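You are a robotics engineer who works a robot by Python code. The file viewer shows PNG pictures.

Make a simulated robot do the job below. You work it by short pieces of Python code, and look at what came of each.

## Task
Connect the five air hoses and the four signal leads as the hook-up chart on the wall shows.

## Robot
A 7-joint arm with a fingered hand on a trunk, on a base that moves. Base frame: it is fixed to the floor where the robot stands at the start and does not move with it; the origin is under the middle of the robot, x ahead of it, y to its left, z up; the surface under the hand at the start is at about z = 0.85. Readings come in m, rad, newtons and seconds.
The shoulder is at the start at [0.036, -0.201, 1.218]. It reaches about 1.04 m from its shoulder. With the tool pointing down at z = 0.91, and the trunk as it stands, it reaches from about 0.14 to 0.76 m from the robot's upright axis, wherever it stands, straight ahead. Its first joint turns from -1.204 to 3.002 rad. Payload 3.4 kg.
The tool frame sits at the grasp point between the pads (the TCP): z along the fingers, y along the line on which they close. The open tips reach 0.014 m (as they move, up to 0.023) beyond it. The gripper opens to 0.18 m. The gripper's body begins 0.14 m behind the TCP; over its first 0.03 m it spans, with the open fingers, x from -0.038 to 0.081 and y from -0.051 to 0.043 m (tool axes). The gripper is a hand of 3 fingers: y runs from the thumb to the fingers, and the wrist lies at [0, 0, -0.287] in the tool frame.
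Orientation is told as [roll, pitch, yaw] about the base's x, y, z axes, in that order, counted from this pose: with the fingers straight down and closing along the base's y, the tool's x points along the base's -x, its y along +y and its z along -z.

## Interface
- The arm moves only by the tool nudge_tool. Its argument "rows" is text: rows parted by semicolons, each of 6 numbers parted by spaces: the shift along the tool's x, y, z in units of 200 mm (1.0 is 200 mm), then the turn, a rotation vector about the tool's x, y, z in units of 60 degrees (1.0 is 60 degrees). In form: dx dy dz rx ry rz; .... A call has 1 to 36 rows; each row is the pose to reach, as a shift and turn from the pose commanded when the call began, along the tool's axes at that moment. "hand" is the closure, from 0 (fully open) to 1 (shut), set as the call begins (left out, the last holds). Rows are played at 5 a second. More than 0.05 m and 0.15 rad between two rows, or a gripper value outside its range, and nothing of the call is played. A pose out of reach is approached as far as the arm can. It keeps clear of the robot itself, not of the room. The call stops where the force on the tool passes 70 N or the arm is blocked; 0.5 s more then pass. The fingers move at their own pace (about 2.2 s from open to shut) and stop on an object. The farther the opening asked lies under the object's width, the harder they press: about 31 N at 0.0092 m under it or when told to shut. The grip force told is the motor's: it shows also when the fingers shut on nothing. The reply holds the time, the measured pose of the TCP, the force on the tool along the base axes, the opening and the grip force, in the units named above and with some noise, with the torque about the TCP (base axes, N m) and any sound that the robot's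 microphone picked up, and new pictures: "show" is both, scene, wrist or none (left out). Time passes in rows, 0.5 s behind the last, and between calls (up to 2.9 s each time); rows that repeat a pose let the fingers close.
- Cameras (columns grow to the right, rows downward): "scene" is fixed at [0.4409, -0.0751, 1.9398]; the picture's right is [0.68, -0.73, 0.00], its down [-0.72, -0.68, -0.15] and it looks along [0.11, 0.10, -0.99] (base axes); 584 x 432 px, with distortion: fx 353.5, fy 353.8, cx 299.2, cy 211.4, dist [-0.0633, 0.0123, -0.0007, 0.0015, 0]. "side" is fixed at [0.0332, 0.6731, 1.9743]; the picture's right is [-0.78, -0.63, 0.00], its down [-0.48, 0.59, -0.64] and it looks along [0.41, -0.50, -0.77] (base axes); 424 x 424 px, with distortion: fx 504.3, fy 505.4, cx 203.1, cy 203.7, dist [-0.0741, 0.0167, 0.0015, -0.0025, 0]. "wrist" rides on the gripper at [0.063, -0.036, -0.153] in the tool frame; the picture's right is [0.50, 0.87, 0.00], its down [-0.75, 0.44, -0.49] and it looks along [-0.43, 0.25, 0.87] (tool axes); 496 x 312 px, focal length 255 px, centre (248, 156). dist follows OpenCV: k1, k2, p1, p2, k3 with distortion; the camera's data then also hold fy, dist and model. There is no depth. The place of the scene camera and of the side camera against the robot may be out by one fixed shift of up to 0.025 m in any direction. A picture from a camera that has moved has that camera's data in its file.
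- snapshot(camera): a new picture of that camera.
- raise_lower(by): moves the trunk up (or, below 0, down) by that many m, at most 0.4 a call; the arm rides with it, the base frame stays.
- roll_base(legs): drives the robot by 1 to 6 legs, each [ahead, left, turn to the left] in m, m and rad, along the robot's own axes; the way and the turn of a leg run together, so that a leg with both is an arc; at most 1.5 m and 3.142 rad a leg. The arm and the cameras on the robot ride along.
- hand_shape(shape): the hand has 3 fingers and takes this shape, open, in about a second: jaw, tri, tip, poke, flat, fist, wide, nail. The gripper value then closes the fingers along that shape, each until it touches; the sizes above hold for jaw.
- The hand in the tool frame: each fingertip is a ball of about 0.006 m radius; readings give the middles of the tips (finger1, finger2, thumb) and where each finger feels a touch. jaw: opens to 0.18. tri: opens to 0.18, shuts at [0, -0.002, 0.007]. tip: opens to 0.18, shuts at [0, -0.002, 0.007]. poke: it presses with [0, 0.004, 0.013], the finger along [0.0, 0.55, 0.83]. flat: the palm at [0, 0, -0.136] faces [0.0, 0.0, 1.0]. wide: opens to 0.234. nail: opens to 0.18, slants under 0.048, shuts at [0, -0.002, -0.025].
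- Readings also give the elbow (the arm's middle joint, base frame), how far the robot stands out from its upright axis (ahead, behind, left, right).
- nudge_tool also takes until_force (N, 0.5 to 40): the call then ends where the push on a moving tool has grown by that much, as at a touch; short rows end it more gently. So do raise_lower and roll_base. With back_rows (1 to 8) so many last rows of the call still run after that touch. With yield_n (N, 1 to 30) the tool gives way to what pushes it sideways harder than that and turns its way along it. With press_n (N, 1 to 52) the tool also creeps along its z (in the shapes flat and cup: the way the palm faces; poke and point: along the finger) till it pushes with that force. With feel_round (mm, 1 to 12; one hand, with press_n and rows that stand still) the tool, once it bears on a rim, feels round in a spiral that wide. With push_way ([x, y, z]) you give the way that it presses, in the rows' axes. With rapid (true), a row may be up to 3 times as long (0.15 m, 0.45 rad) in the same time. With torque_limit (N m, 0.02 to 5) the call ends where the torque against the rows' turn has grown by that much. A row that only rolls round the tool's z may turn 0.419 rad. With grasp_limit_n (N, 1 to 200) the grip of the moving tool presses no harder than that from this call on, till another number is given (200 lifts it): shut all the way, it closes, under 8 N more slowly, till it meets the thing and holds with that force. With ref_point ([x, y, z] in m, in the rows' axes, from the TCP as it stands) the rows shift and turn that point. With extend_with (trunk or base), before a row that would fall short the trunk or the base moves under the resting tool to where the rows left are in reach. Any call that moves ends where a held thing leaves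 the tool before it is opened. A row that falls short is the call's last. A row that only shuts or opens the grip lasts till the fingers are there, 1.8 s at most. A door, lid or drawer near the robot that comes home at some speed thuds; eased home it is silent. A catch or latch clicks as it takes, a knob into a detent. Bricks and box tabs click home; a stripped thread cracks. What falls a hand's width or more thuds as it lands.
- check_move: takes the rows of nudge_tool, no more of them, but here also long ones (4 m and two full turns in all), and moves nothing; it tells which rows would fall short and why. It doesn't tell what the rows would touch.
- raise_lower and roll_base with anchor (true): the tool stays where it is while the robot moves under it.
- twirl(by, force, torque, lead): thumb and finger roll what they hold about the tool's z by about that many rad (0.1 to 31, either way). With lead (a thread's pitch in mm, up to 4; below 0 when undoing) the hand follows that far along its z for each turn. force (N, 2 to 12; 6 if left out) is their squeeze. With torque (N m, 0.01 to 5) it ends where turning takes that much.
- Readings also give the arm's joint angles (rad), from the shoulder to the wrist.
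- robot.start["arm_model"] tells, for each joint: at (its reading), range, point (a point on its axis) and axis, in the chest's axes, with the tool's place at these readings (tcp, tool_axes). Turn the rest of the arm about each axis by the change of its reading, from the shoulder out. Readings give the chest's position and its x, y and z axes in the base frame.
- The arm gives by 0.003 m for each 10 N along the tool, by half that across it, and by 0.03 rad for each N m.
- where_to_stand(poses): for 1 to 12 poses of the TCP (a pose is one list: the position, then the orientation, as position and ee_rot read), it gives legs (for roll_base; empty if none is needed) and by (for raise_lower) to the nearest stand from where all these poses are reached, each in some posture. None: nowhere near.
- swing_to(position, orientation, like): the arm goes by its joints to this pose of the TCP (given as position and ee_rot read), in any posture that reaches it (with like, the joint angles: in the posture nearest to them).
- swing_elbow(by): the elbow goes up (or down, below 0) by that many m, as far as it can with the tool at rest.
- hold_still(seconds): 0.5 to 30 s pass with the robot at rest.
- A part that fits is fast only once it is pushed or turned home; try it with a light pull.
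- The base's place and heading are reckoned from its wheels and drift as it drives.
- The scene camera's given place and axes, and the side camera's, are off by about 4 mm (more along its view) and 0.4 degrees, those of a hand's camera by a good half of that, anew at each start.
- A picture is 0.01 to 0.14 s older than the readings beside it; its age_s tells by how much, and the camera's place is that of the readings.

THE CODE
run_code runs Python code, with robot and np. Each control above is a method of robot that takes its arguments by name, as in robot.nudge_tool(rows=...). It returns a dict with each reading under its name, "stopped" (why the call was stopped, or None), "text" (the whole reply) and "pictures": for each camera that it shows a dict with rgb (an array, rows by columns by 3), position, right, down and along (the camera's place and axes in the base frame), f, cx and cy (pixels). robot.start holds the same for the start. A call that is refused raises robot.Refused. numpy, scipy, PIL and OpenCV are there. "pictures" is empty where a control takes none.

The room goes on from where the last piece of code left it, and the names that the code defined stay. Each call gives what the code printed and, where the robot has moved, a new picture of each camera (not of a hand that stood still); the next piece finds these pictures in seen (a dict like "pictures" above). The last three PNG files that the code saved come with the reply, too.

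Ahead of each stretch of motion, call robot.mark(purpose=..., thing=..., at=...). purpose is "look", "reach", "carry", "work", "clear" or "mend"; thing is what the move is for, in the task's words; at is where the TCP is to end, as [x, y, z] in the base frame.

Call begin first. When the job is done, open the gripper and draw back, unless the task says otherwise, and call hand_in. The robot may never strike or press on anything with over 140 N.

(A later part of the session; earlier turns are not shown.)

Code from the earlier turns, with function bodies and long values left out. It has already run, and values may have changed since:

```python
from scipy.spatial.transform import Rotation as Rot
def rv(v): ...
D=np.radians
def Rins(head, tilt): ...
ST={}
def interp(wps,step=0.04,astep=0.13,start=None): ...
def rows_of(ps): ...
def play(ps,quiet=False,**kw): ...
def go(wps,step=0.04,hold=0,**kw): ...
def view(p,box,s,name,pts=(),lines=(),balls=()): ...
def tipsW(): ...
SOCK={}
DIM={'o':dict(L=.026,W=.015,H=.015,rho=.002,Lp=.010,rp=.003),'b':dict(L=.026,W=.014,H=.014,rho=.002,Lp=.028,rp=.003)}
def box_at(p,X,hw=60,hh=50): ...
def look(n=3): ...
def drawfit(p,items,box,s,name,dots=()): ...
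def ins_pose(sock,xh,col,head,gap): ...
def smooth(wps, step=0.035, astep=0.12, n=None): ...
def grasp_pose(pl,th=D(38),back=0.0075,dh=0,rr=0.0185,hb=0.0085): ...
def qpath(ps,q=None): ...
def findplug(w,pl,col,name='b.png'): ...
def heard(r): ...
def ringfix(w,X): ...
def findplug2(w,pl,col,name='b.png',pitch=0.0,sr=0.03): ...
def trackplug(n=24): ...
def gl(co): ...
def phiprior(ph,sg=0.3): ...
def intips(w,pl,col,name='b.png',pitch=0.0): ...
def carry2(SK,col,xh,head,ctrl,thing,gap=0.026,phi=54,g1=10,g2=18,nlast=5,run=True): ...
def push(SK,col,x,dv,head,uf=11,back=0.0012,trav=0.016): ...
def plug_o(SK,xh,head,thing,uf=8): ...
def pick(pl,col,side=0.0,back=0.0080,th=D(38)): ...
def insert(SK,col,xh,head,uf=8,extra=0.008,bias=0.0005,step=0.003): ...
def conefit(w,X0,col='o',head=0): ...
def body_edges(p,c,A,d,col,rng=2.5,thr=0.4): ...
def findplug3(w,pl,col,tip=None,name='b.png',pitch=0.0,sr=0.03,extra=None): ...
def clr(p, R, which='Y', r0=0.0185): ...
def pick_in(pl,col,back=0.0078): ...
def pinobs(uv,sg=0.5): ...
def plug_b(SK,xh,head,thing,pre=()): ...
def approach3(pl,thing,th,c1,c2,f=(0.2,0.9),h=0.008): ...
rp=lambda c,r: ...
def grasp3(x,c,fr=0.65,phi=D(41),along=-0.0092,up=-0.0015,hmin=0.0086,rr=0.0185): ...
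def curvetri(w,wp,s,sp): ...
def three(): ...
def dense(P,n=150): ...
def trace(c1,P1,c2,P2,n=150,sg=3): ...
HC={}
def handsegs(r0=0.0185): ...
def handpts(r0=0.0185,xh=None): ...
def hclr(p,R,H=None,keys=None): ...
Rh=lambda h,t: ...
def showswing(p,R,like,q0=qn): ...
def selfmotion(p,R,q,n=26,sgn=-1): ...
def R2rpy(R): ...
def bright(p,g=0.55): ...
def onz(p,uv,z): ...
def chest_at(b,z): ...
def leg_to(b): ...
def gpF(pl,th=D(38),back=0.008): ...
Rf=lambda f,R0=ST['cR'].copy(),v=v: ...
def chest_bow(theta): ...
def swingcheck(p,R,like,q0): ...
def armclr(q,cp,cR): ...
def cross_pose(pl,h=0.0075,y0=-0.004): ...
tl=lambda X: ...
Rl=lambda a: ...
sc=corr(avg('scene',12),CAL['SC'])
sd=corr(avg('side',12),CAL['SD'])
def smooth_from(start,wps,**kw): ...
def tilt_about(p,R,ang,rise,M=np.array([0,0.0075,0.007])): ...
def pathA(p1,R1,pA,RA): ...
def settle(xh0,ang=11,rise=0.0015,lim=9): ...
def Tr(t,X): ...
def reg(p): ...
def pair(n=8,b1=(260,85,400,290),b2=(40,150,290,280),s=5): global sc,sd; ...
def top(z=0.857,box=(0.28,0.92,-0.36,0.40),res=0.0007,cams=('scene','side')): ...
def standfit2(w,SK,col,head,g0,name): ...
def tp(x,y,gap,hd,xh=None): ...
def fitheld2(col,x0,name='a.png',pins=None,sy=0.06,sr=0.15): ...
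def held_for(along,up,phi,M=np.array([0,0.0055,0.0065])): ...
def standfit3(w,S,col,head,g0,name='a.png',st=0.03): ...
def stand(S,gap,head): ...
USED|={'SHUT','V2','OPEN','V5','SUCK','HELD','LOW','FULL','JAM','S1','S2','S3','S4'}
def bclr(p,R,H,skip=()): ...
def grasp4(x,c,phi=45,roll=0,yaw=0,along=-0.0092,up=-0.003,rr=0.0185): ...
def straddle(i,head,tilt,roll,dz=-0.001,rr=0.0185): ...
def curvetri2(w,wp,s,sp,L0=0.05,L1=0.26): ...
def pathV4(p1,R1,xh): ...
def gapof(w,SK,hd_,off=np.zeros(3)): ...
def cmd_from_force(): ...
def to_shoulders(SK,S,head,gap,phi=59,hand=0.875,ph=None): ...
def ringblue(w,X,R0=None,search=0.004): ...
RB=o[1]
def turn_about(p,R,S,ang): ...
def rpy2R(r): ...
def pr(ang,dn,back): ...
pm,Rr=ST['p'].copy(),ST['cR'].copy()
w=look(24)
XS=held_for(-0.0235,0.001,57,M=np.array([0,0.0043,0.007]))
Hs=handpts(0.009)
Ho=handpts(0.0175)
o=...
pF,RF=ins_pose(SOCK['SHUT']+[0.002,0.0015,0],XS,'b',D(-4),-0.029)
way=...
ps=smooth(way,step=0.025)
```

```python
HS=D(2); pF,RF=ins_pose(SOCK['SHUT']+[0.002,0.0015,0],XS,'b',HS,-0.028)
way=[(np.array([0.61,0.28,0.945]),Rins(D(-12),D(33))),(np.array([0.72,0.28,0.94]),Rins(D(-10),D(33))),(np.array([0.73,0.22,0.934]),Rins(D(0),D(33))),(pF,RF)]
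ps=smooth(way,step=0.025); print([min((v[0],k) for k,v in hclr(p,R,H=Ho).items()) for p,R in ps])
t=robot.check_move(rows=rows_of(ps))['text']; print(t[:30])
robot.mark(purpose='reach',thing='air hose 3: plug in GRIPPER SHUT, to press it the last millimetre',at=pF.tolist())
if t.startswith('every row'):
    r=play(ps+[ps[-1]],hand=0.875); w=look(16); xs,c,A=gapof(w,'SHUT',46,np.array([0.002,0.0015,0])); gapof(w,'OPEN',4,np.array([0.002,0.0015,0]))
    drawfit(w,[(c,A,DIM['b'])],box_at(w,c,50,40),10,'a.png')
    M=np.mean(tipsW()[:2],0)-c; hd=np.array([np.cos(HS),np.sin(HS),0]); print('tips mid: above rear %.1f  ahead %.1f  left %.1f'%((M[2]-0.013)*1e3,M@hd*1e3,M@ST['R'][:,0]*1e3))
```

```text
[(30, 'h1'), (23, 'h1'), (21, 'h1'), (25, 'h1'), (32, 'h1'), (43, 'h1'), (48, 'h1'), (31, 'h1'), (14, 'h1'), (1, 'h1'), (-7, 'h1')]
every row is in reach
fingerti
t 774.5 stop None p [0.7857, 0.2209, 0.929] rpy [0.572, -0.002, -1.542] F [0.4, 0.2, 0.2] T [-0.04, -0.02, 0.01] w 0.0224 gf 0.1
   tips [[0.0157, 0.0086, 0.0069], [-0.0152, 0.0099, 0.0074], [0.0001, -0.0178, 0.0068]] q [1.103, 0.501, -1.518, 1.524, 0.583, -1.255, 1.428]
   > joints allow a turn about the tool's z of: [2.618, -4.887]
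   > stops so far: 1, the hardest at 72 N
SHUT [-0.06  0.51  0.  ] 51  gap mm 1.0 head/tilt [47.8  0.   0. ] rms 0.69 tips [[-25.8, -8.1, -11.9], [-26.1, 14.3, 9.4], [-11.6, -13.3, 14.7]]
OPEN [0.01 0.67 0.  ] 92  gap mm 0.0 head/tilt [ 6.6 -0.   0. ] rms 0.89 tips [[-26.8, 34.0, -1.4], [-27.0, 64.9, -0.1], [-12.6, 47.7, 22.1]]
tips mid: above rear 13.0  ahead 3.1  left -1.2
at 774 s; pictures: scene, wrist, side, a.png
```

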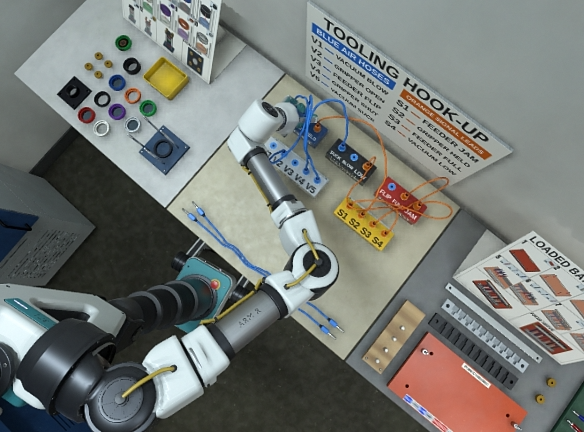

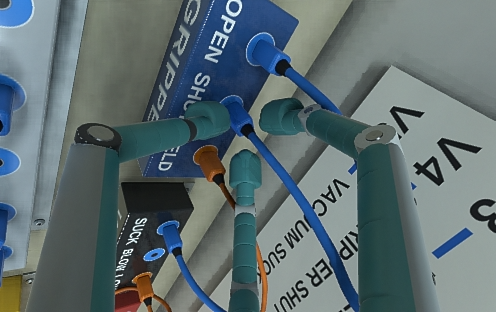

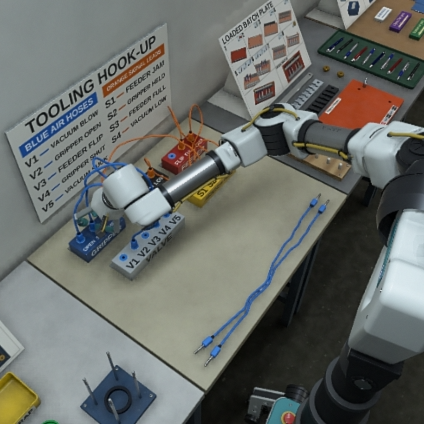

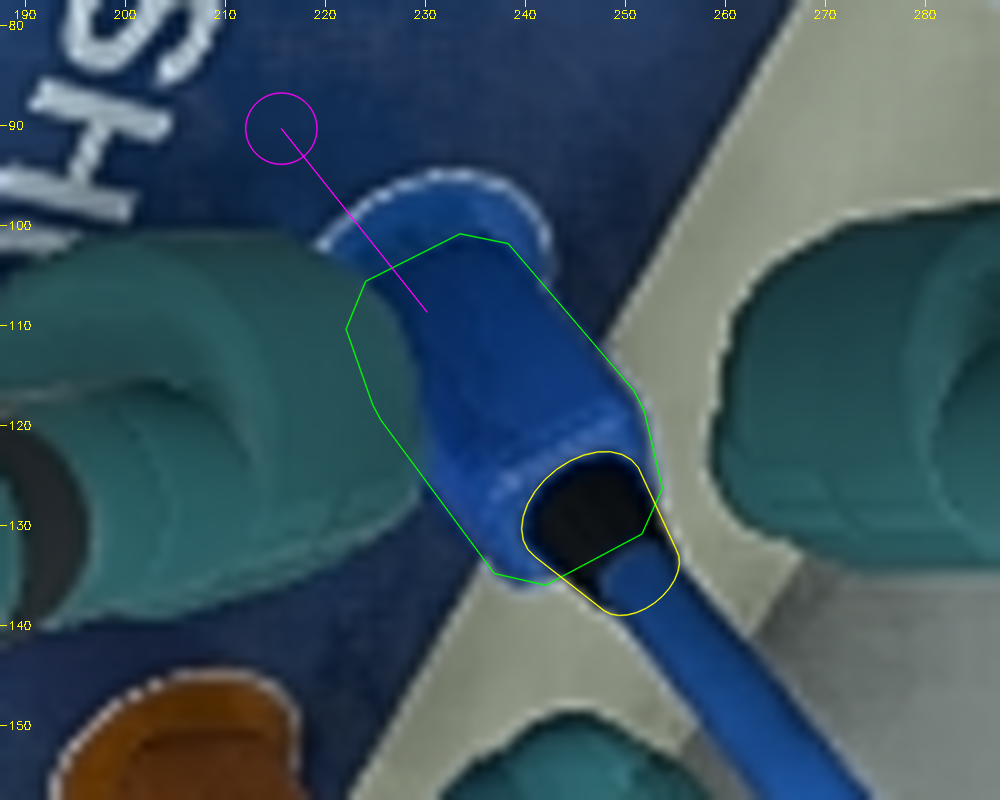

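```python
p0,Rr=ST['cp'].copy(),ST['cR'].copy(); p1=p0+hd*0.0005+Rr[:,0]*0.0012
robot.mark(purpose='work',thing='air hose 3: press plug home in GRIPPER SHUT',at=(p1-[0,0,0.004]).tolist())
r=play([(p1,Rr)]*2,hand=0.968,grasp_limit_n=10)
r=go([(p1-[0,0,0.004],Rr,0.004),(p1-hd*0.004-[0,0,0.0135],Rr,0.0035)]); print(heard(r))
F=np.array(r['force']); e=np.clip(np.r_[F[:2],0]*0.0008,-0.004,0.004); p2=ST['cp'].copy()
if not heard(r):
    r=go([(p2+e-hd*0.0012-[0,0,0.004],Rr,0.003)],hold=1); print(heard(r))
w=look(8); view(w,(200,80,300,180),9,'a.png')
```

```text
t 775.6 stop None p [0.7863, 0.2229, 0.9288] rpy [0.57, -0.002, -1.542] F [-2.2, -0.1, -0.1] T [-0.04, 0.07, 0.02] w 0.0107 gf 5.0
   tips [[0.0089, 0.0048, 0.0075], [-0.0082, 0.0056, 0.0062], [-0.0004, -0.011, 0.0072]] q [1.103, 0.497, -1.518, 1.517, 0.583, -1.253, 1.426]
   > touch: [[0.0036, 0.0048, 0.008], [-0.003, 0.0051, 0.0081], [0.0009, -0.0078, 0.0094]]
   > joints allow a turn about the tool's z of: [2.618, -4.887]
   > stops so far: 1, the hardest at 72 N
t 776.8 stop None p [0.7829, 0.2242, 0.9244] rpy [0.583, 0.001, -1.541] F [-2.5, -3.2, 12.9] T [-0.04, -0.09, -0.03] w 0.01 gf 4.7
   tips [[0.0078, 0.0071, 0.0074], [-0.0084, 0.0076, 0.0057], [-0.0004, -0.0083, 0.0058]] q [1.091, 0.492, -1.518, 1.511, 0.56, -1.246, 1.435]
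   > touch: [[0.0049, 0.0061, 0.0089], [-0.0081, 0.0035, 0.0121], [0.0001, -0.0056, 0.0094]]
   > joints allow a turn about the tool's z of: [2.618, -5.061]
   > stops so far: 1, the hardest at 72 N
[]
t 777.5 stop None p [0.7809, 0.222, 0.9245] rpy [0.591, 0.006, -1.54] F [-1.0, -0.7, 16.4] T [-0.02, -0.18, -0.02] w 0.0102 gf 4.7
   tips [[0.0088, 0.0103, 0.0067], [-0.0081, 0.0081, 0.0058], [0.0003, -0.006, 0.0061]] q [1.084, 0.496, -1.52, 1.518, 0.548, -1.243, 1.443]
   > touch: [[0.0076, 0.0079, 0.0111], [-0.0081, 0.0067, 0.012], [0.0012, -0.0031, 0.0095]]
   > joints allow a turn about the tool's z of: [2.618, -5.061]
   > stops so far: 1, the hardest at 72 N
[]
at 777 s; pictures: scene, wrist, side, a.png
```

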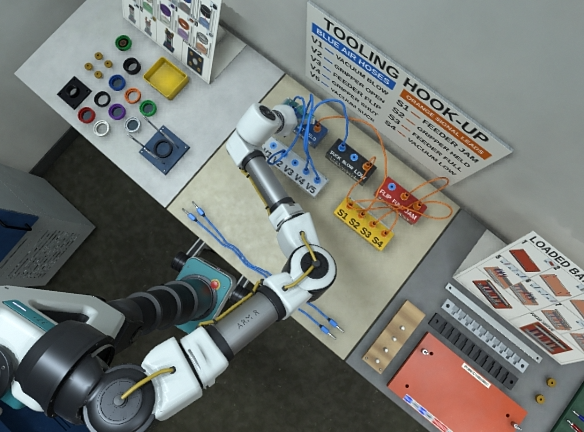

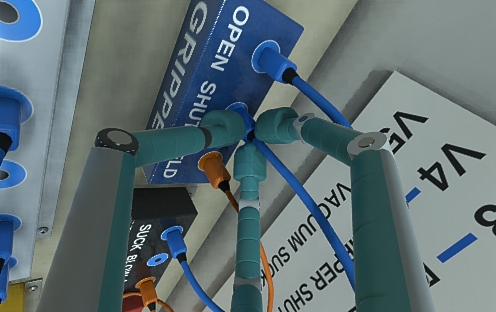

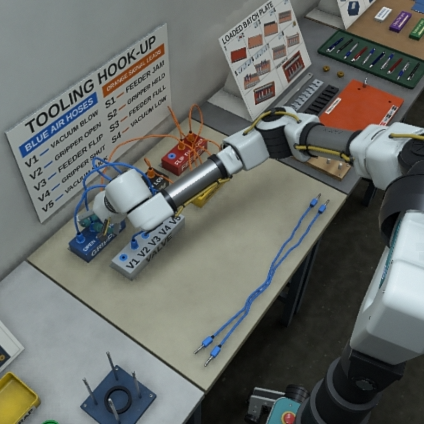

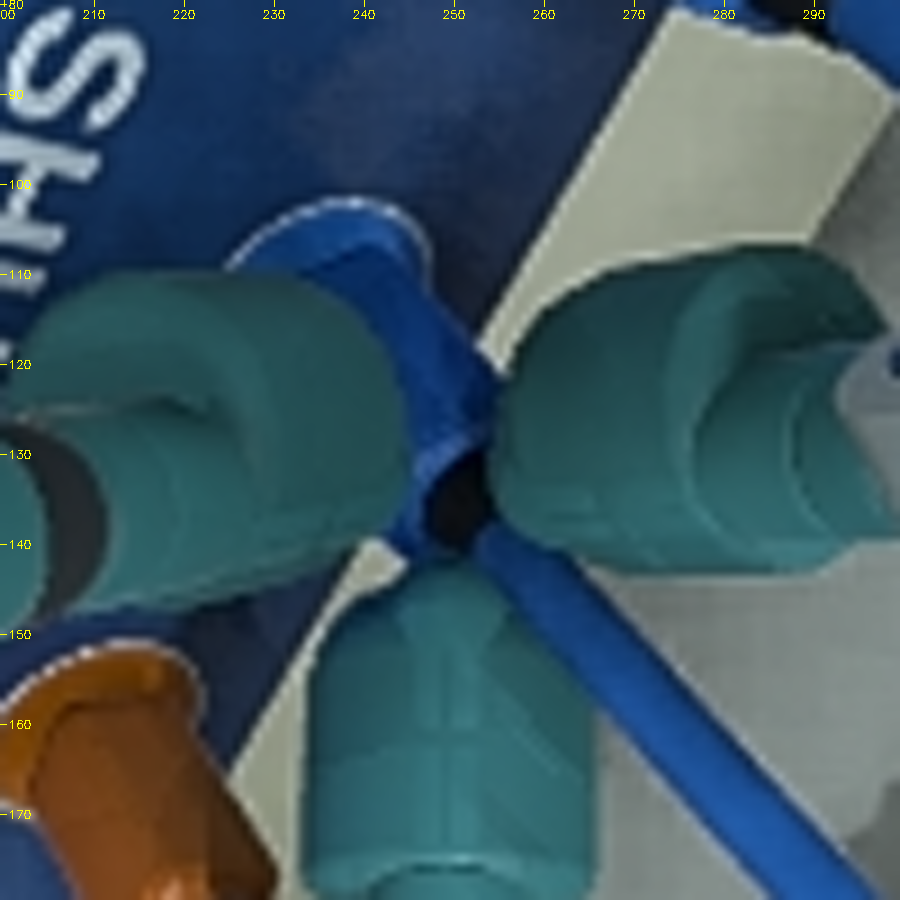

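```python
w=look(30); S=SOCK['SHUT'].copy()
for it in range(2): S=ringfix(w,S)[0]
print((S-SOCK['SHUT'])*1e3); xo,c,A=gapof(w,'OPEN',6)
q=dict(w); q['rgb']=np.clip(w['rgb'].astype(float)*2.2,0,255).astype(np.uint8)
drawfit(q,[stand(S,0.0,D(47.8))+(DIM['b'],)],(218,95,268,145),20,'a.png'); drawfit(q,[stand(S,0.001,D(47.8))+(DIM['b'],)],(218,95,268,145),20,'b.png')
```

```text
[1.54983197 0.61184838 0.        ]
OPEN [1.56 1.07 0.  ] 94  gap mm 0.3 head/tilt [ 4.7 -0.1  0. ] rms 0.74 tips [[-23.5, 38.8, 1.3], [-22.9, 55.5, 4.6], [-14.8, 46.4, 15.6]]
at 777 s; pictures: a.png, b.png
```

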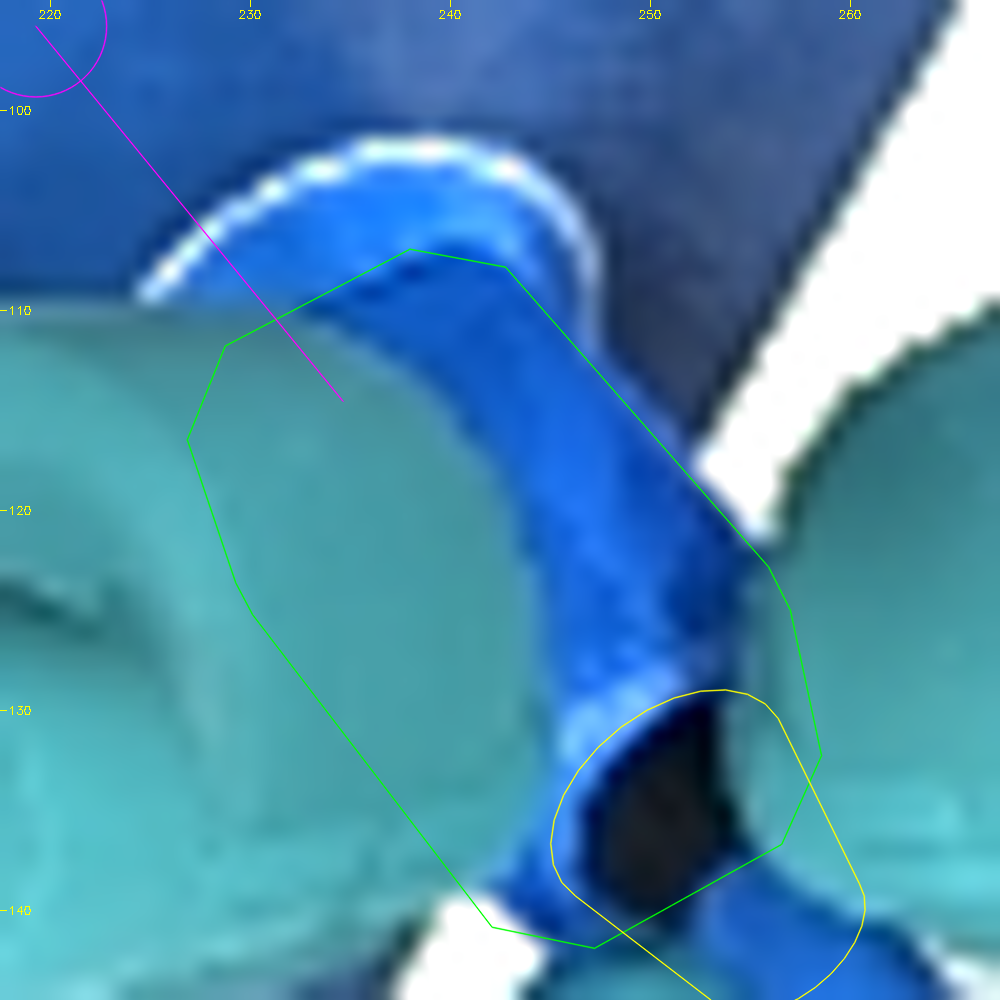

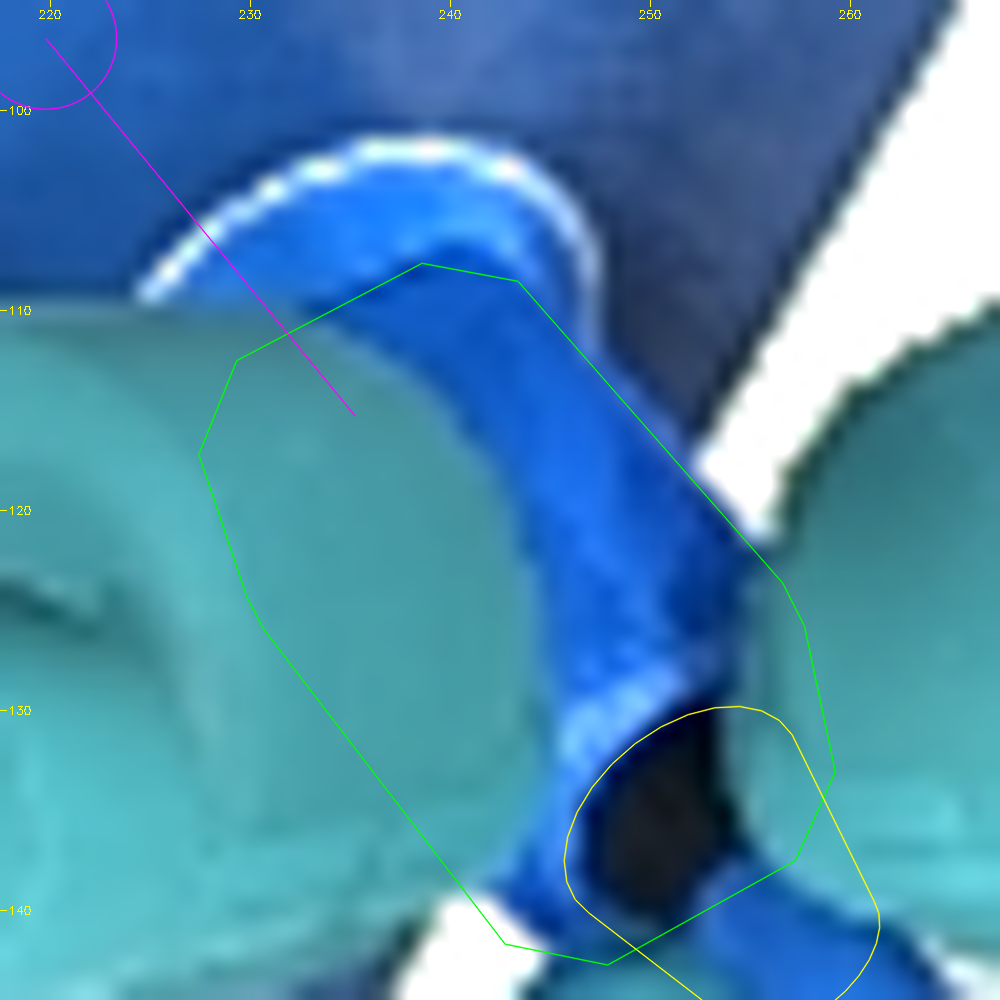

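```python
XT2=held_for(-0.006,0.001,57); H=handpts(0.0125,XT2)
for SK in ('BLOW','FLIP'):
  for hd_ in range(-30,61,10):
    o=[]
    for gap in (0.012,-0.03):
        p,R=ins_pose(SOCK[SK],XT2,'b',D(hd_),gap); cl=hclr(p,R,H=H); o.append(({k:v for k,v in cl.items() if v[0]<12},{k:v for k,v in bclr(p,R,H).items() if k in USED and v[0]<10}))
    print(SK,hd_,o)
for k in ('o1','o2','o3','o4'): print(k,HC[k][::6].round(3).tolist())
top(box=(0.28,0.62,-0.36,0.36),res=0.0006)
```

```text
BLOW -30 [({'h1': (4, 'cam'), 'h2': (-7, 'cam'), 'h3': (0, 'palm')}, {}), ({'h2': (-7, 'f1p'), 'h3': (-17, 'wrist')}, {})]
BLOW -20 [({'h1': (10, 'cam'), 'h2': (-1, 'cam'), 'h3': (10, 'cam')}, {}), ({'h2': (-3, 'f1m'), 'h3': (2, 'wrist')}, {'LOW': (9, 'f2b')})]
BLOW -10 [({'h2': (4, 'cam'), 'h3': (-1, 'cam')}, {}), ({'h2': (-1, 'cam'), 'h3': (5, 'cam')}, {'LOW': (7, 'f2b'), 'SUCK': (7, 'f1b')})]
BLOW 0 [({'h3': (-5, 'cam')}, {}), ({'h2': (-15, 'cam'), 'o3': (10, 'f2m'), 'h3': (-13, 'cam')}, {'LOW': (6, 'f2b'), 'SUCK': (6, 'f1b')})]
BLOW 10 [({}, {}), ({'h2': (1, 'cam'), 'o3': (7, 'f2m'), 'h3': (10, 'cam')}, {'LOW': (6, 'f2b'), 'SUCK': (6, 'f1b')})]
BLOW 20 [({}, {}), ({'o3': (5, 'f2m')}, {'LOW': (8, 'f2b'), 'SUCK': (7, 'f1b')})]
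BLOW 30 [({'o4': (10, 'f2p')}, {}), ({'o3': (5, 'f2m')}, {'SUCK': (9, 'f1b')})]
BLOW 40 [({'o4': (5, 'f2p')}, {}), ({'o3': (8, 'f2m')}, {})]
BLOW 50 [({'o4': (0, 'f2p')}, {}), ({}, {})]
BLOW 60 [({'o4': (-3, 'f2p')}, {}), ({'o4': (4, 'f2p')}, {'LOW': (9, 'thb')})]
FLIP -30 [({'o4': (4, 'f1p')}, {}), ({'o4': (2, 'f1p')}, {})]
FLIP -20 [({'o4': (-1, 'f1p')}, {}), ({'o4': (4, 'f1p'), 'o2': (1, 'thp')}, {'FULL': (9, 'f2b')})]
FLIP -10 [({'o4': (-6, 'thp')}, {}), ({'o4': (-2, 'thp'), 'o2': (-6, 'thp'), 'o1': (11, 'f2m')}, {'FULL': (7, 'f2b')})]
FLIP 0 [({'o4': (-7, 'f1m'), 'o2': (11, 'thm')}, {}), ({'o4': (0, 'f1p'), 'o3': (9, 'thm'), 'o2': (4, 'thm'), 'o1': (8, 'f2m')}, {'FULL': (6, 'f2b')})]
FLIP 10 [({'o4': (-6, 'f1m'), 'o2': (8, 'thm')}, {}), ({'o4': (-6, 'f1p'), 'o3': (1, 'thm'), 'o2': (9, 'thm'), 'o1': (4, 'f2m')}, {'FULL': (6, 'f2b')})]
FLIP 20 [({'o4': (-6, 'f1m'), 'o2': (6, 'thm')}, {}), ({'o4': (-5, 'f1p'), 'o3': (-7, 'thm'), 'o2': (11, 'thm'), 'o1': (-4, 'thp')}, {'FULL': (8, 'f2b')})]
FLIP 30 [({'o4': (-6, 'f1m'), 'o2': (7, 'thm')}, {}), ({'o4': (2, 'f1p'), 'o3': (-3, 'thm'), 'o2': (10, 'thm'), 'o1': (-3, 'thp')}, {})]
FLIP 40 [({'o4': (-3, 'f1m'), 'o2': (9, 'thm')}, {}), ({'o4': (9, 'f1p'), 'o3': (-6, 'thp'), 'o2': (6, 'thm'), 'o1': (-2, 'f2m')}, {})]
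FLIP 50 [({'o4': (3, 'f1m')}, {}), ({'o3': (4, 'thp'), 'o2': (0, 'thm'), 'o1': (-3, 'thm')}, {})]
FLIP 60 [({'o4': (10, 'f1m')}, {}), ({'o2': (-7, 'thm'), 'o1': (-6, 'thm')}, {'FULL': (9, 'thb')})]
o1 [[0.69, -0.152, 0.926], [0.706, -0.154, 0.949], [0.735, -0.16, 0.948], [0.761, -0.171, 0.935], [0.783, -0.182, 0.919], [0.806, -0.194, 0.904], [0.832, -0.203, 0.893], [0.861, -0.213, 0.892], [0.888, -0.224, 0.898], [0.911, -0.234, 0.913], [0.92, -0.228, 0.94], [0.915, -0.215, 0.966], [0.898, -0.2, 0.985], [0.875, -0.184, 0.994], [0.849, -0.175, 0.983], [0.829, -0.169, 0.962], [0.819, -0.167, 0.934]]
o2 [[0.684, -0.065, 0.925], [0.702, -0.078, 0.944], [0.725, -0.097, 0.942], [0.744, -0.12, 0.938], [0.759, -0.146, 0.939], [0.773, -0.17, 0.93], [0.787, -0.193, 0.917], [0.8, -0.218, 0.906], [0.811, -0.246, 0.91], [0.825, -0.271, 0.915], [0.844, -0.293, 0.917], [0.854, -0.294, 0.945], [0.861, -0.277, 0.967], [0.852, -0.249, 0.97], [0.835, -0.226, 0.968], [0.826, -0.215, 0.942]]
o3 [[0.812, -0.021, 0.923], [0.827, -0.022, 0.938], [0.826, -0.029, 0.91], [0.802, -0.031, 0.894], [0.773, -0.033, 0.891], [0.743, -0.033, 0.894], [0.714, -0.037, 0.902], [0.688, -0.048, 0.909], [0.683, -0.077, 0.91], [0.699, -0.101, 0.91], [0.722, -0.122, 0.912], [0.743, -0.141, 0.918], [0.757, -0.162, 0.934], [0.746, -0.182, 0.951], [0.72, -0.195, 0.952], [0.697, -0.197, 0.933]]
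o4 [[0.687, -0.109, 0.929], [0.697, -0.109, 0.958], [0.714, -0.107, 0.983], [0.736, -0.099, 1.001], [0.763, -0.091, 1.011], [0.79, -0.079, 1.016], [0.811, -0.059, 1.018], [0.831, -0.036, 1.018], [0.848, -0.012, 1.017], [0.861, 0.016, 1.017], [0.869, 0.043, 1.008], [0.862, 0.07, 1.004], [0.846, 0.095, 1.008], [0.838, 0.118, 0.991], [0.829, 0.141, 0.975], [0.81, 0.161, 0.962], [0.798, 0.171, 0.937]]
at 777 s; pictures: t1.png, t2.png
```

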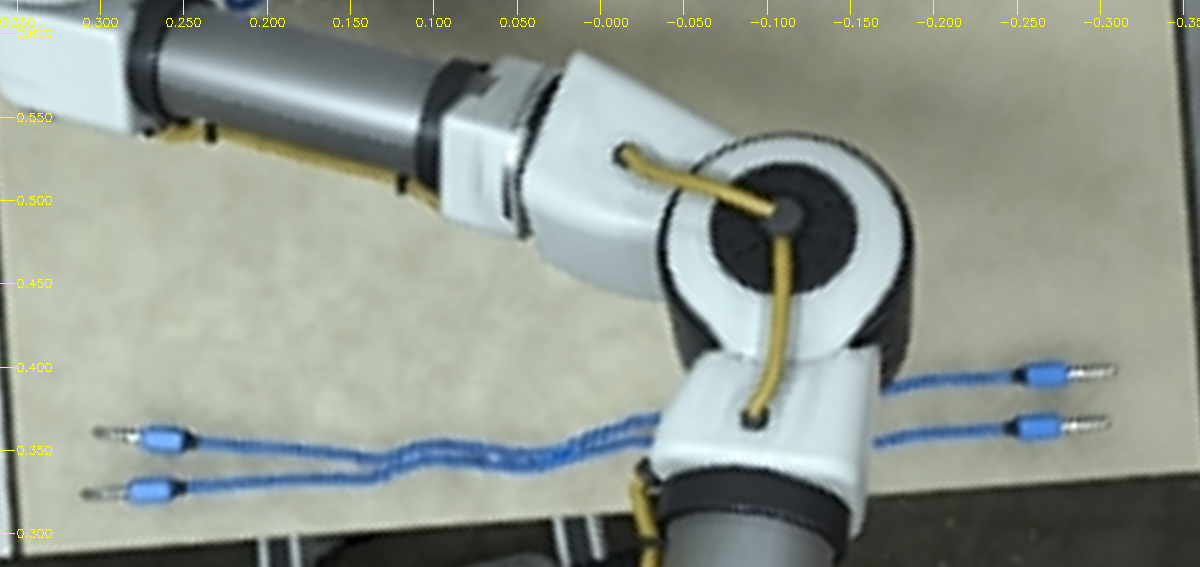

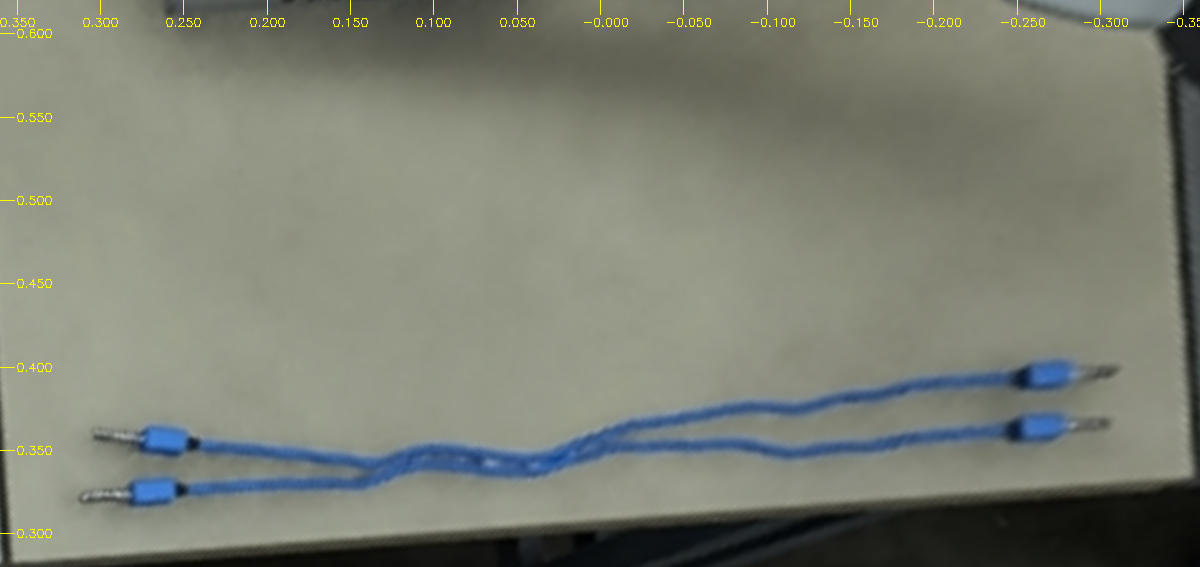

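```python
pl=np.array([0.3955,-0.2745,D(-86)]); gp,gR=grasp_pose(pl,D(38),0.008); hv=gp-gR[:,2]*0.036+[0,0,0.008]
pm,Rr=ST['p'].copy(),ST['R'].copy(); hd=np.array([1.,0,0])
psA=[(pm-[0,0,0.003],Rr),(pm+[0,0,0.003],Rr),(pm+[-0.006,0,0.008],Rr)]
psB=smooth_from(psA[-1],[(np.array([0.73,0.222,0.935]),Rins(D(0),D(33))),(np.array([0.71,0.275,0.94]),Rins(D(-8),D(33))),(np.array([0.58,0.28,0.945]),Rins(D(-8),D(33))),(np.array([0.53,0.22,0.95]),Rins(D(2),D(30)))],step=0.03)
Ra=psB[-1][1]; v=Rot.from_matrix(Ra.T@gR).as_rotvec()
psC=smooth_from(psB[-1],[(np.array([0.48,0.12,0.96]),Ra@rv(v*0.3)),(hv+[0.02,0.08,0.04],Ra@rv(v*0.9)),(hv,gR)],step=0.04)
ps=psA+psB[:-1]+psC[1:]
for (p,R),(q,e,m,el) in zip(ps,qpath(ps)):
    cl=hclr(p,R,H=Ho); print(p.round(3),{k:v_ for k,v_ in cl.items() if v_[0]<15},q.round(2),round(e,4),el.round(2))
print(len(ps)); print(robot.check_move(rows=rows_of(ps[1::2]+[ps[-1]]))['text'][:200])
```

```text
[0.781 0.224 0.923] {'h1': (-3, 'f1m'), 'o4': (12, 'f2b'), 'h3': (7, 'f2b')} [ 1.08  0.5  -1.52  1.51  0.55 -1.23  1.44] 0.0 [ 0.44 -0.1   1.21]
[0.781 0.224 0.929] {'h1': (-3, 'f1m'), 'o4': (13, 'f2b'), 'h3': (5, 'f2d')} [ 1.08  0.5  -1.51  1.52  0.55 -1.24  1.43] 0.0 [ 0.45 -0.1   1.21]
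[0.775 0.224 0.934] {'h1': (1, 'f1m'), 'h3': (6, 'f2d')} [ 1.08  0.51 -1.51  1.55  0.55 -1.26  1.44] 0.0 [ 0.45 -0.1   1.21]
[0.76  0.225 0.935] {'h1': (10, 'f1b'), 'h3': (14, 'f2b')} [ 1.08  0.52 -1.51  1.59  0.54 -1.3   1.48] 0.0 [ 0.44 -0.11  1.21]
[0.733 0.236 0.936] {} [ 1.07  0.5  -1.52  1.65  0.53 -1.38  1.56] 0.0 [ 0.44 -0.1   1.21]
[0.707 0.247 0.938] {} [ 1.08  0.48 -1.55  1.71  0.52 -1.45  1.65] 0.0 [ 0.44 -0.09  1.21]
[0.679 0.256 0.94 ] {} [ 1.09  0.47 -1.59  1.77  0.53 -1.51  1.74] 0.0 [ 0.45 -0.09  1.21]
[0.65  0.26  0.942] {} [ 1.13  0.47 -1.65  1.85  0.55 -1.55  1.83] 0.0 [ 0.45 -0.09  1.22]
[0.621 0.26  0.944] {} [ 1.17  0.48 -1.73  1.93  0.57 -1.57  1.91] 0.0 [ 0.46 -0.09  1.23]
[0.592 0.255 0.945] {} [ 1.21  0.5  -1.8   2.02  0.59 -1.58  1.99] 0.0 [ 0.46 -0.09  1.24]
[0.565 0.246 0.947] {} [ 1.24  0.53 -1.85  2.11  0.58 -1.59  2.03] 0.0 [ 0.46 -0.11  1.25]
[0.54  0.23  0.949] {} [ 1.24  0.58 -1.89  2.21  0.56 -1.59  2.03] 0.0 [ 0.46 -0.13  1.26]
[0.516 0.188 0.952] {} [ 1.27  0.7  -1.89  2.32  0.63 -1.56  1.84] 0.0 [ 0.45 -0.17  1.27]
[0.507 0.166 0.953] {} [ 1.27  0.75 -1.88  2.35  0.69 -1.55  1.71] 0.0 [ 0.44 -0.19  1.28]
[0.499 0.142 0.953] {} [ 1.28  0.81 -1.86  2.38  0.75 -1.55  1.58] 0.0 [ 0.43 -0.21  1.28]
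[0.491 0.117 0.953] {} [ 1.29  0.86 -1.86  2.41  0.81 -1.55  1.44] 0.0 [ 0.43 -0.22  1.29]
[0.483 0.092 0.953] {} [ 1.3   0.91 -1.85  2.43  0.86 -1.56  1.31] 0.0 [ 0.42 -0.24  1.3 ]
[0.475 0.066 0.952] {} [ 1.31  0.95 -1.86  2.44  0.91 -1.57  1.18] 0.0 [ 0.41 -0.25  1.3 ]
[0.467 0.04  0.951] {} [ 1.32  1.   -1.87  2.45  0.95 -1.58  1.06] 0.0 [ 0.4  -0.27  1.31]
[0.46  0.013 0.949] {} [ 1.33  1.04 -1.88  2.46  0.98 -1.6   0.93] 0.0 [ 0.39 -0.28  1.31]
[ 0.452 -0.014  0.948] {} [ 1.33  1.08 -1.9   2.47  1.   -1.62  0.81] 0.0 [ 0.38 -0.29  1.32]
[ 0.445 -0.042  0.945] {} [ 1.34  1.12 -1.93  2.47  1.   -1.64  0.68] 0.0 [ 0.37 -0.3   1.32]
[ 0.437 -0.071  0.943] {} [ 1.33  1.15 -1.95  2.47  1.   -1.67  0.56] 0.0 [ 0.36 -0.31  1.32]
[ 0.43  -0.1    0.939] {} [ 1.31  1.19 -1.97  2.47  0.97 -1.7   0.44] 0.0 [ 0.35 -0.32  1.32]
[ 0.422 -0.13   0.935] {} [ 1.29  1.23 -1.98  2.47  0.93 -1.72  0.31] 0.0 [ 0.33 -0.33  1.32]
[ 0.414 -0.161  0.93 ] {} [ 1.24  1.28 -1.99  2.46  0.88 -1.75  0.19] 0.0 [ 0.32 -0.34  1.32]
[ 0.406 -0.193  0.924] {} [ 1.16  1.32 -1.98  2.45  0.8  -1.76  0.06] 0.0 [ 0.3  -0.35  1.32]
[ 0.398 -0.228  0.914] {} [ 1.06  1.37 -1.95  2.42  0.71 -1.76 -0.07] 0.0 [ 0.28 -0.36  1.31]
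[ 0.394 -0.245  0.907] {} [ 0.98  1.39 -1.91  2.4   0.66 -1.75 -0.13] 0.0 [ 0.27 -0.37  1.31]
29
every row is in reach
fingertips at the last pose, as now bent (base frame): [[0.385, -0.246, 0.889], [0.402, -0.246, 0.891], [0.395, -0.258, 0.9]]
at 777 s; pictures: scene, wrist, side
```

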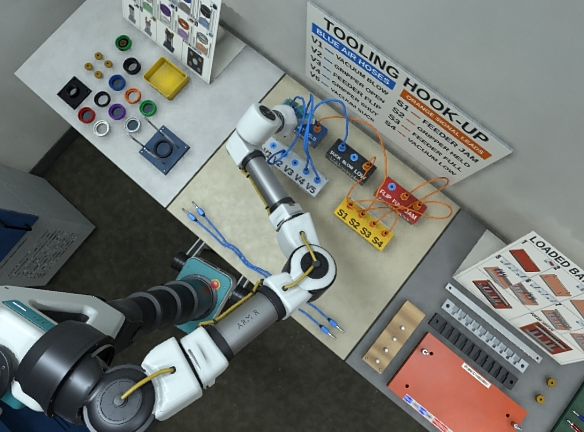

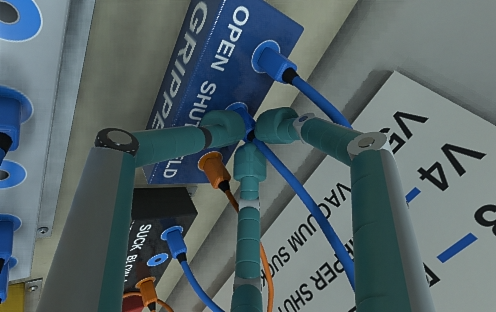

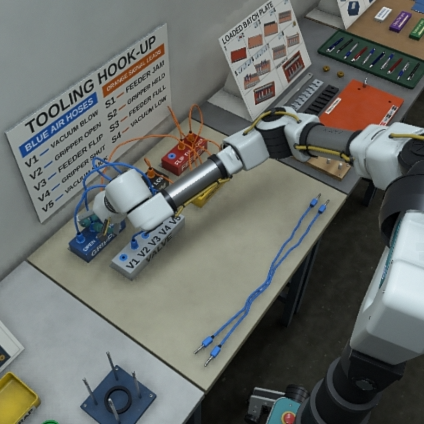

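```python
import inspect
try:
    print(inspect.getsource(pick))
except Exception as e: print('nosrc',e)
print(hv)
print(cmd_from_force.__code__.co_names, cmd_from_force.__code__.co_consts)
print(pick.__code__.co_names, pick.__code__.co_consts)
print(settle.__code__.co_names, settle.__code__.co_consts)
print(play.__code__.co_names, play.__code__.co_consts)
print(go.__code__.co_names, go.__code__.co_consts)
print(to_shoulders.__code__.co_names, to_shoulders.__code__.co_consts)
r=top()
```

```text
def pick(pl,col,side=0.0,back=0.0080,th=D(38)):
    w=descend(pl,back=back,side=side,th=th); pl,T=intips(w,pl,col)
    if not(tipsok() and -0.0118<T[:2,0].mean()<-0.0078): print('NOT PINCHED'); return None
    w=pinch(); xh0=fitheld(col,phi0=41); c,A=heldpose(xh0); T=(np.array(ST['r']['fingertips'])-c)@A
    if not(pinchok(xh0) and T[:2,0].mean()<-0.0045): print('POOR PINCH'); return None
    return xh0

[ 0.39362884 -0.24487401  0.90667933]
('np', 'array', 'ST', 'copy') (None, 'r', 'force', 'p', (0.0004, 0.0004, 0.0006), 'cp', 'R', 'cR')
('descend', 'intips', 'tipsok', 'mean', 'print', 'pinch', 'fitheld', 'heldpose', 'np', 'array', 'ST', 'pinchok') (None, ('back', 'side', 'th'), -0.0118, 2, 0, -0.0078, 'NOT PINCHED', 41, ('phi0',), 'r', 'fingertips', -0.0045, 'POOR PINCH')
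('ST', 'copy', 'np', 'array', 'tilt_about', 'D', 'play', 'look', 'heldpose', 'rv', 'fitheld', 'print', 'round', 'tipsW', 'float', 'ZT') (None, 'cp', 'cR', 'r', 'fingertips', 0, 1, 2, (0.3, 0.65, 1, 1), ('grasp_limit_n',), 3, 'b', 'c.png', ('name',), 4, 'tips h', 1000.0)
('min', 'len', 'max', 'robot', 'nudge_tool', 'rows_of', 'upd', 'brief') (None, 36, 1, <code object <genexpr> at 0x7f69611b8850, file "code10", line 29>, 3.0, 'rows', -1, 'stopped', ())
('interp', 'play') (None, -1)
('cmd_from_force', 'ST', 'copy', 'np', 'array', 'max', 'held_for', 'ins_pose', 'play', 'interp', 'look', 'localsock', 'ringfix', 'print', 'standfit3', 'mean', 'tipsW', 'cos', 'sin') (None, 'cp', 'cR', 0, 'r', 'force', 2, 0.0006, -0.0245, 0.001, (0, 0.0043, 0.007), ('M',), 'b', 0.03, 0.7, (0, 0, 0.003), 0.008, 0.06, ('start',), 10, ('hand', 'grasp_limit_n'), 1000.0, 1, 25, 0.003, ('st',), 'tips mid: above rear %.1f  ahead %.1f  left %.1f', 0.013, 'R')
at 777 s; pictures: t1.png, t2.png
```

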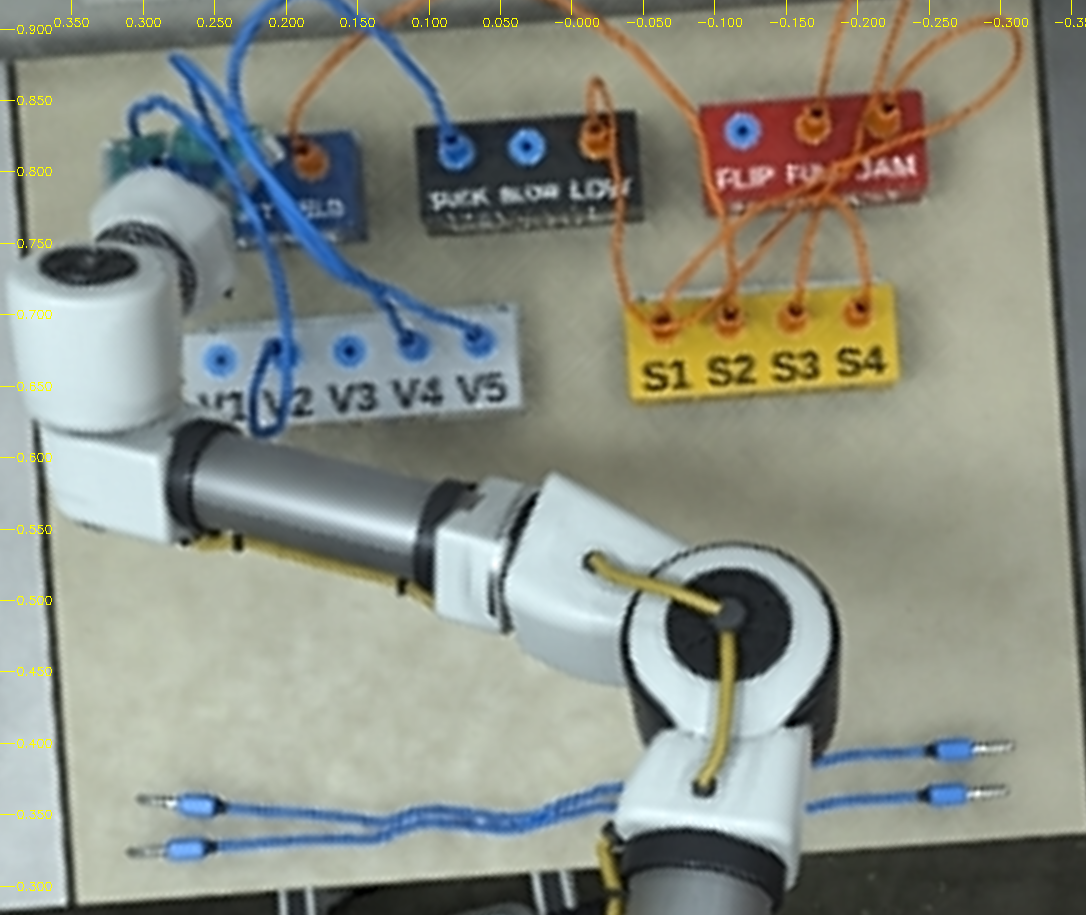

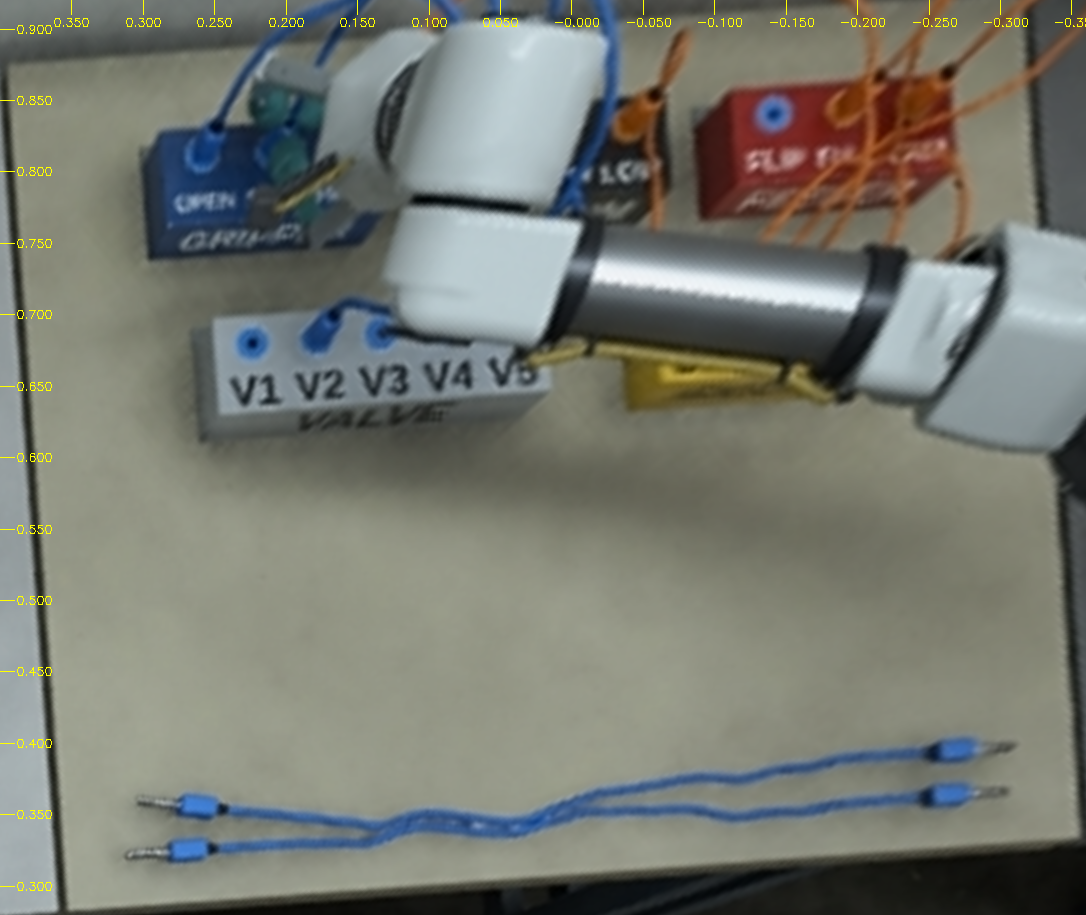

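```python
H=handpts(0.0185)
for p,R in ps[:16]:
    o=hclr(p,R,H); print(np.round(p,3),{k:v for k,v in o.items() if v[0]<30},bclr(p,R,H))
print(ST['r']['force'],ST['r']['fingertips'],ST['p'],ST['cp'])
w=look(4); view(w,(0,0,496,312),2,'a.png')
```

```text
[0.781 0.224 0.923] {'h1': (-3, 'f1m'), 'h2': (23, 'f2p'), 'o4': (11, 'f2b'), 'h3': (8, 'f2b')} {'G': (5, 'thb'), 'SHUT': (1, 'f2d'), 'OPEN': (6, 'f1b'), 'HELD': (7, 'f2b')}
[0.781 0.224 0.929] {'h1': (-4, 'f1m'), 'h2': (19, 'f2p'), 'o4': (12, 'f2b'), 'h3': (5, 'f2d')} {'G': (11, 'thb'), 'SHUT': (3, 'f2d'), 'OPEN': (9, 'f1b'), 'HELD': (11, 'f2b')}
[0.775 0.224 0.934] {'h1': (0, 'f1m'), 'h2': (18, 'f2p'), 'o4': (15, 'f2b'), 'h3': (6, 'f2d')} {'G': (16, 'thb'), 'SHUT': (8, 'f2d'), 'OPEN': (12, 'f1b'), 'HELD': (15, 'f2b')}
[0.76  0.225 0.935] {'h1': (9, 'f1b'), 'h2': (23, 'f2p'), 'o4': (24, 'f2b'), 'h3': (14, 'f2b')} {'G': (17, 'thb'), 'SHUT': (14, 'f2d'), 'OPEN': (15, 'f1b')}
[0.733 0.236 0.936] {'h1': (28, 'f2p')} {}
[0.707 0.247 0.938] {} {}
[0.679 0.256 0.94 ] {} {}
[0.65  0.26  0.942] {'h1': (25, 'f2m')} {}
[0.621 0.26  0.944] {'h1': (20, 'f2p')} {}
[0.592 0.255 0.945] {'h1': (24, 'f2m')} {}
[0.565 0.246 0.947] {} {}
[0.54  0.23  0.949] {} {}
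[0.516 0.188 0.952] {} {}
[0.507 0.166 0.953] {} {}
[0.499 0.142 0.953] {} {}
[0.491 0.117 0.953] {} {}
[-1.0, -0.7, 16.4] [[0.0088, 0.0103, 0.0067], [-0.0081, 0.0081, 0.0058], [0.0003, -0.006, 0.0061]] [0.78082257 0.22352378 0.92614573] [0.78082257 0.22352378 0.92614573]
at 777 s; pictures: a.png
```

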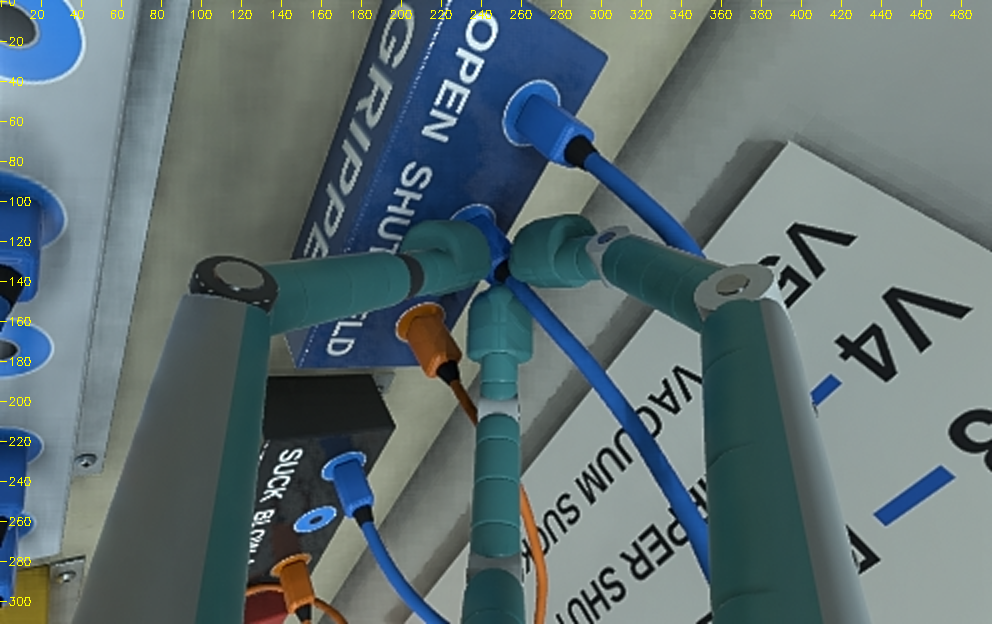

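```python
cmd_from_force()
robot.mark(purpose="clear",thing="air hose plug at GRIPPER SHUT",at=[float(v) for v in ps[2][0]])
r=play(ps[:3],hand=0.87,grasp_limit_n=12); print(heard(r))
if not r['stopped']:
    robot.mark(purpose="reach",thing="air hose for V1 to VACUUM BLOW (right plug)",at=[float(v) for v in ps[-1][0]])
    r=play(ps[3:]); print(heard(r))
    w=look(4); pl=findplug(w,pl,'b'); view(w,(0,0,496,312),2,'a.png')
```

```text
t 778.8 stop None p [0.7729, 0.2218, 0.9313] rpy [0.573, 0.001, -1.541] F [-0.2, -0.1, 0.3] T [0.0, -0.07, 0.0] w 0.0224 gf 0.2
   tips [[0.0159, 0.009, 0.0071], [-0.0147, 0.0091, 0.0088], [0.0, -0.0185, 0.0084]] q [1.087, 0.515, -1.508, 1.571, 0.564, -1.283, 1.443]
   > joints allow a turn about the tool's z of: [2.618, -5.061]
   > stops so far: 1, the hardest at 72 N
[]
Traceback (most recent call last):
  File "code327", line 6, in <module>
    r=play(ps[3:]); print(heard(r))
  File "code10", line 31, in play
    r=robot.nudge_tool(rows=rows_of(part),**kw); upd(r,part[-1])
Refused: row 10 steps farther than a row can; nothing moved
at 779 s; pictures: scene, wrist, side
```

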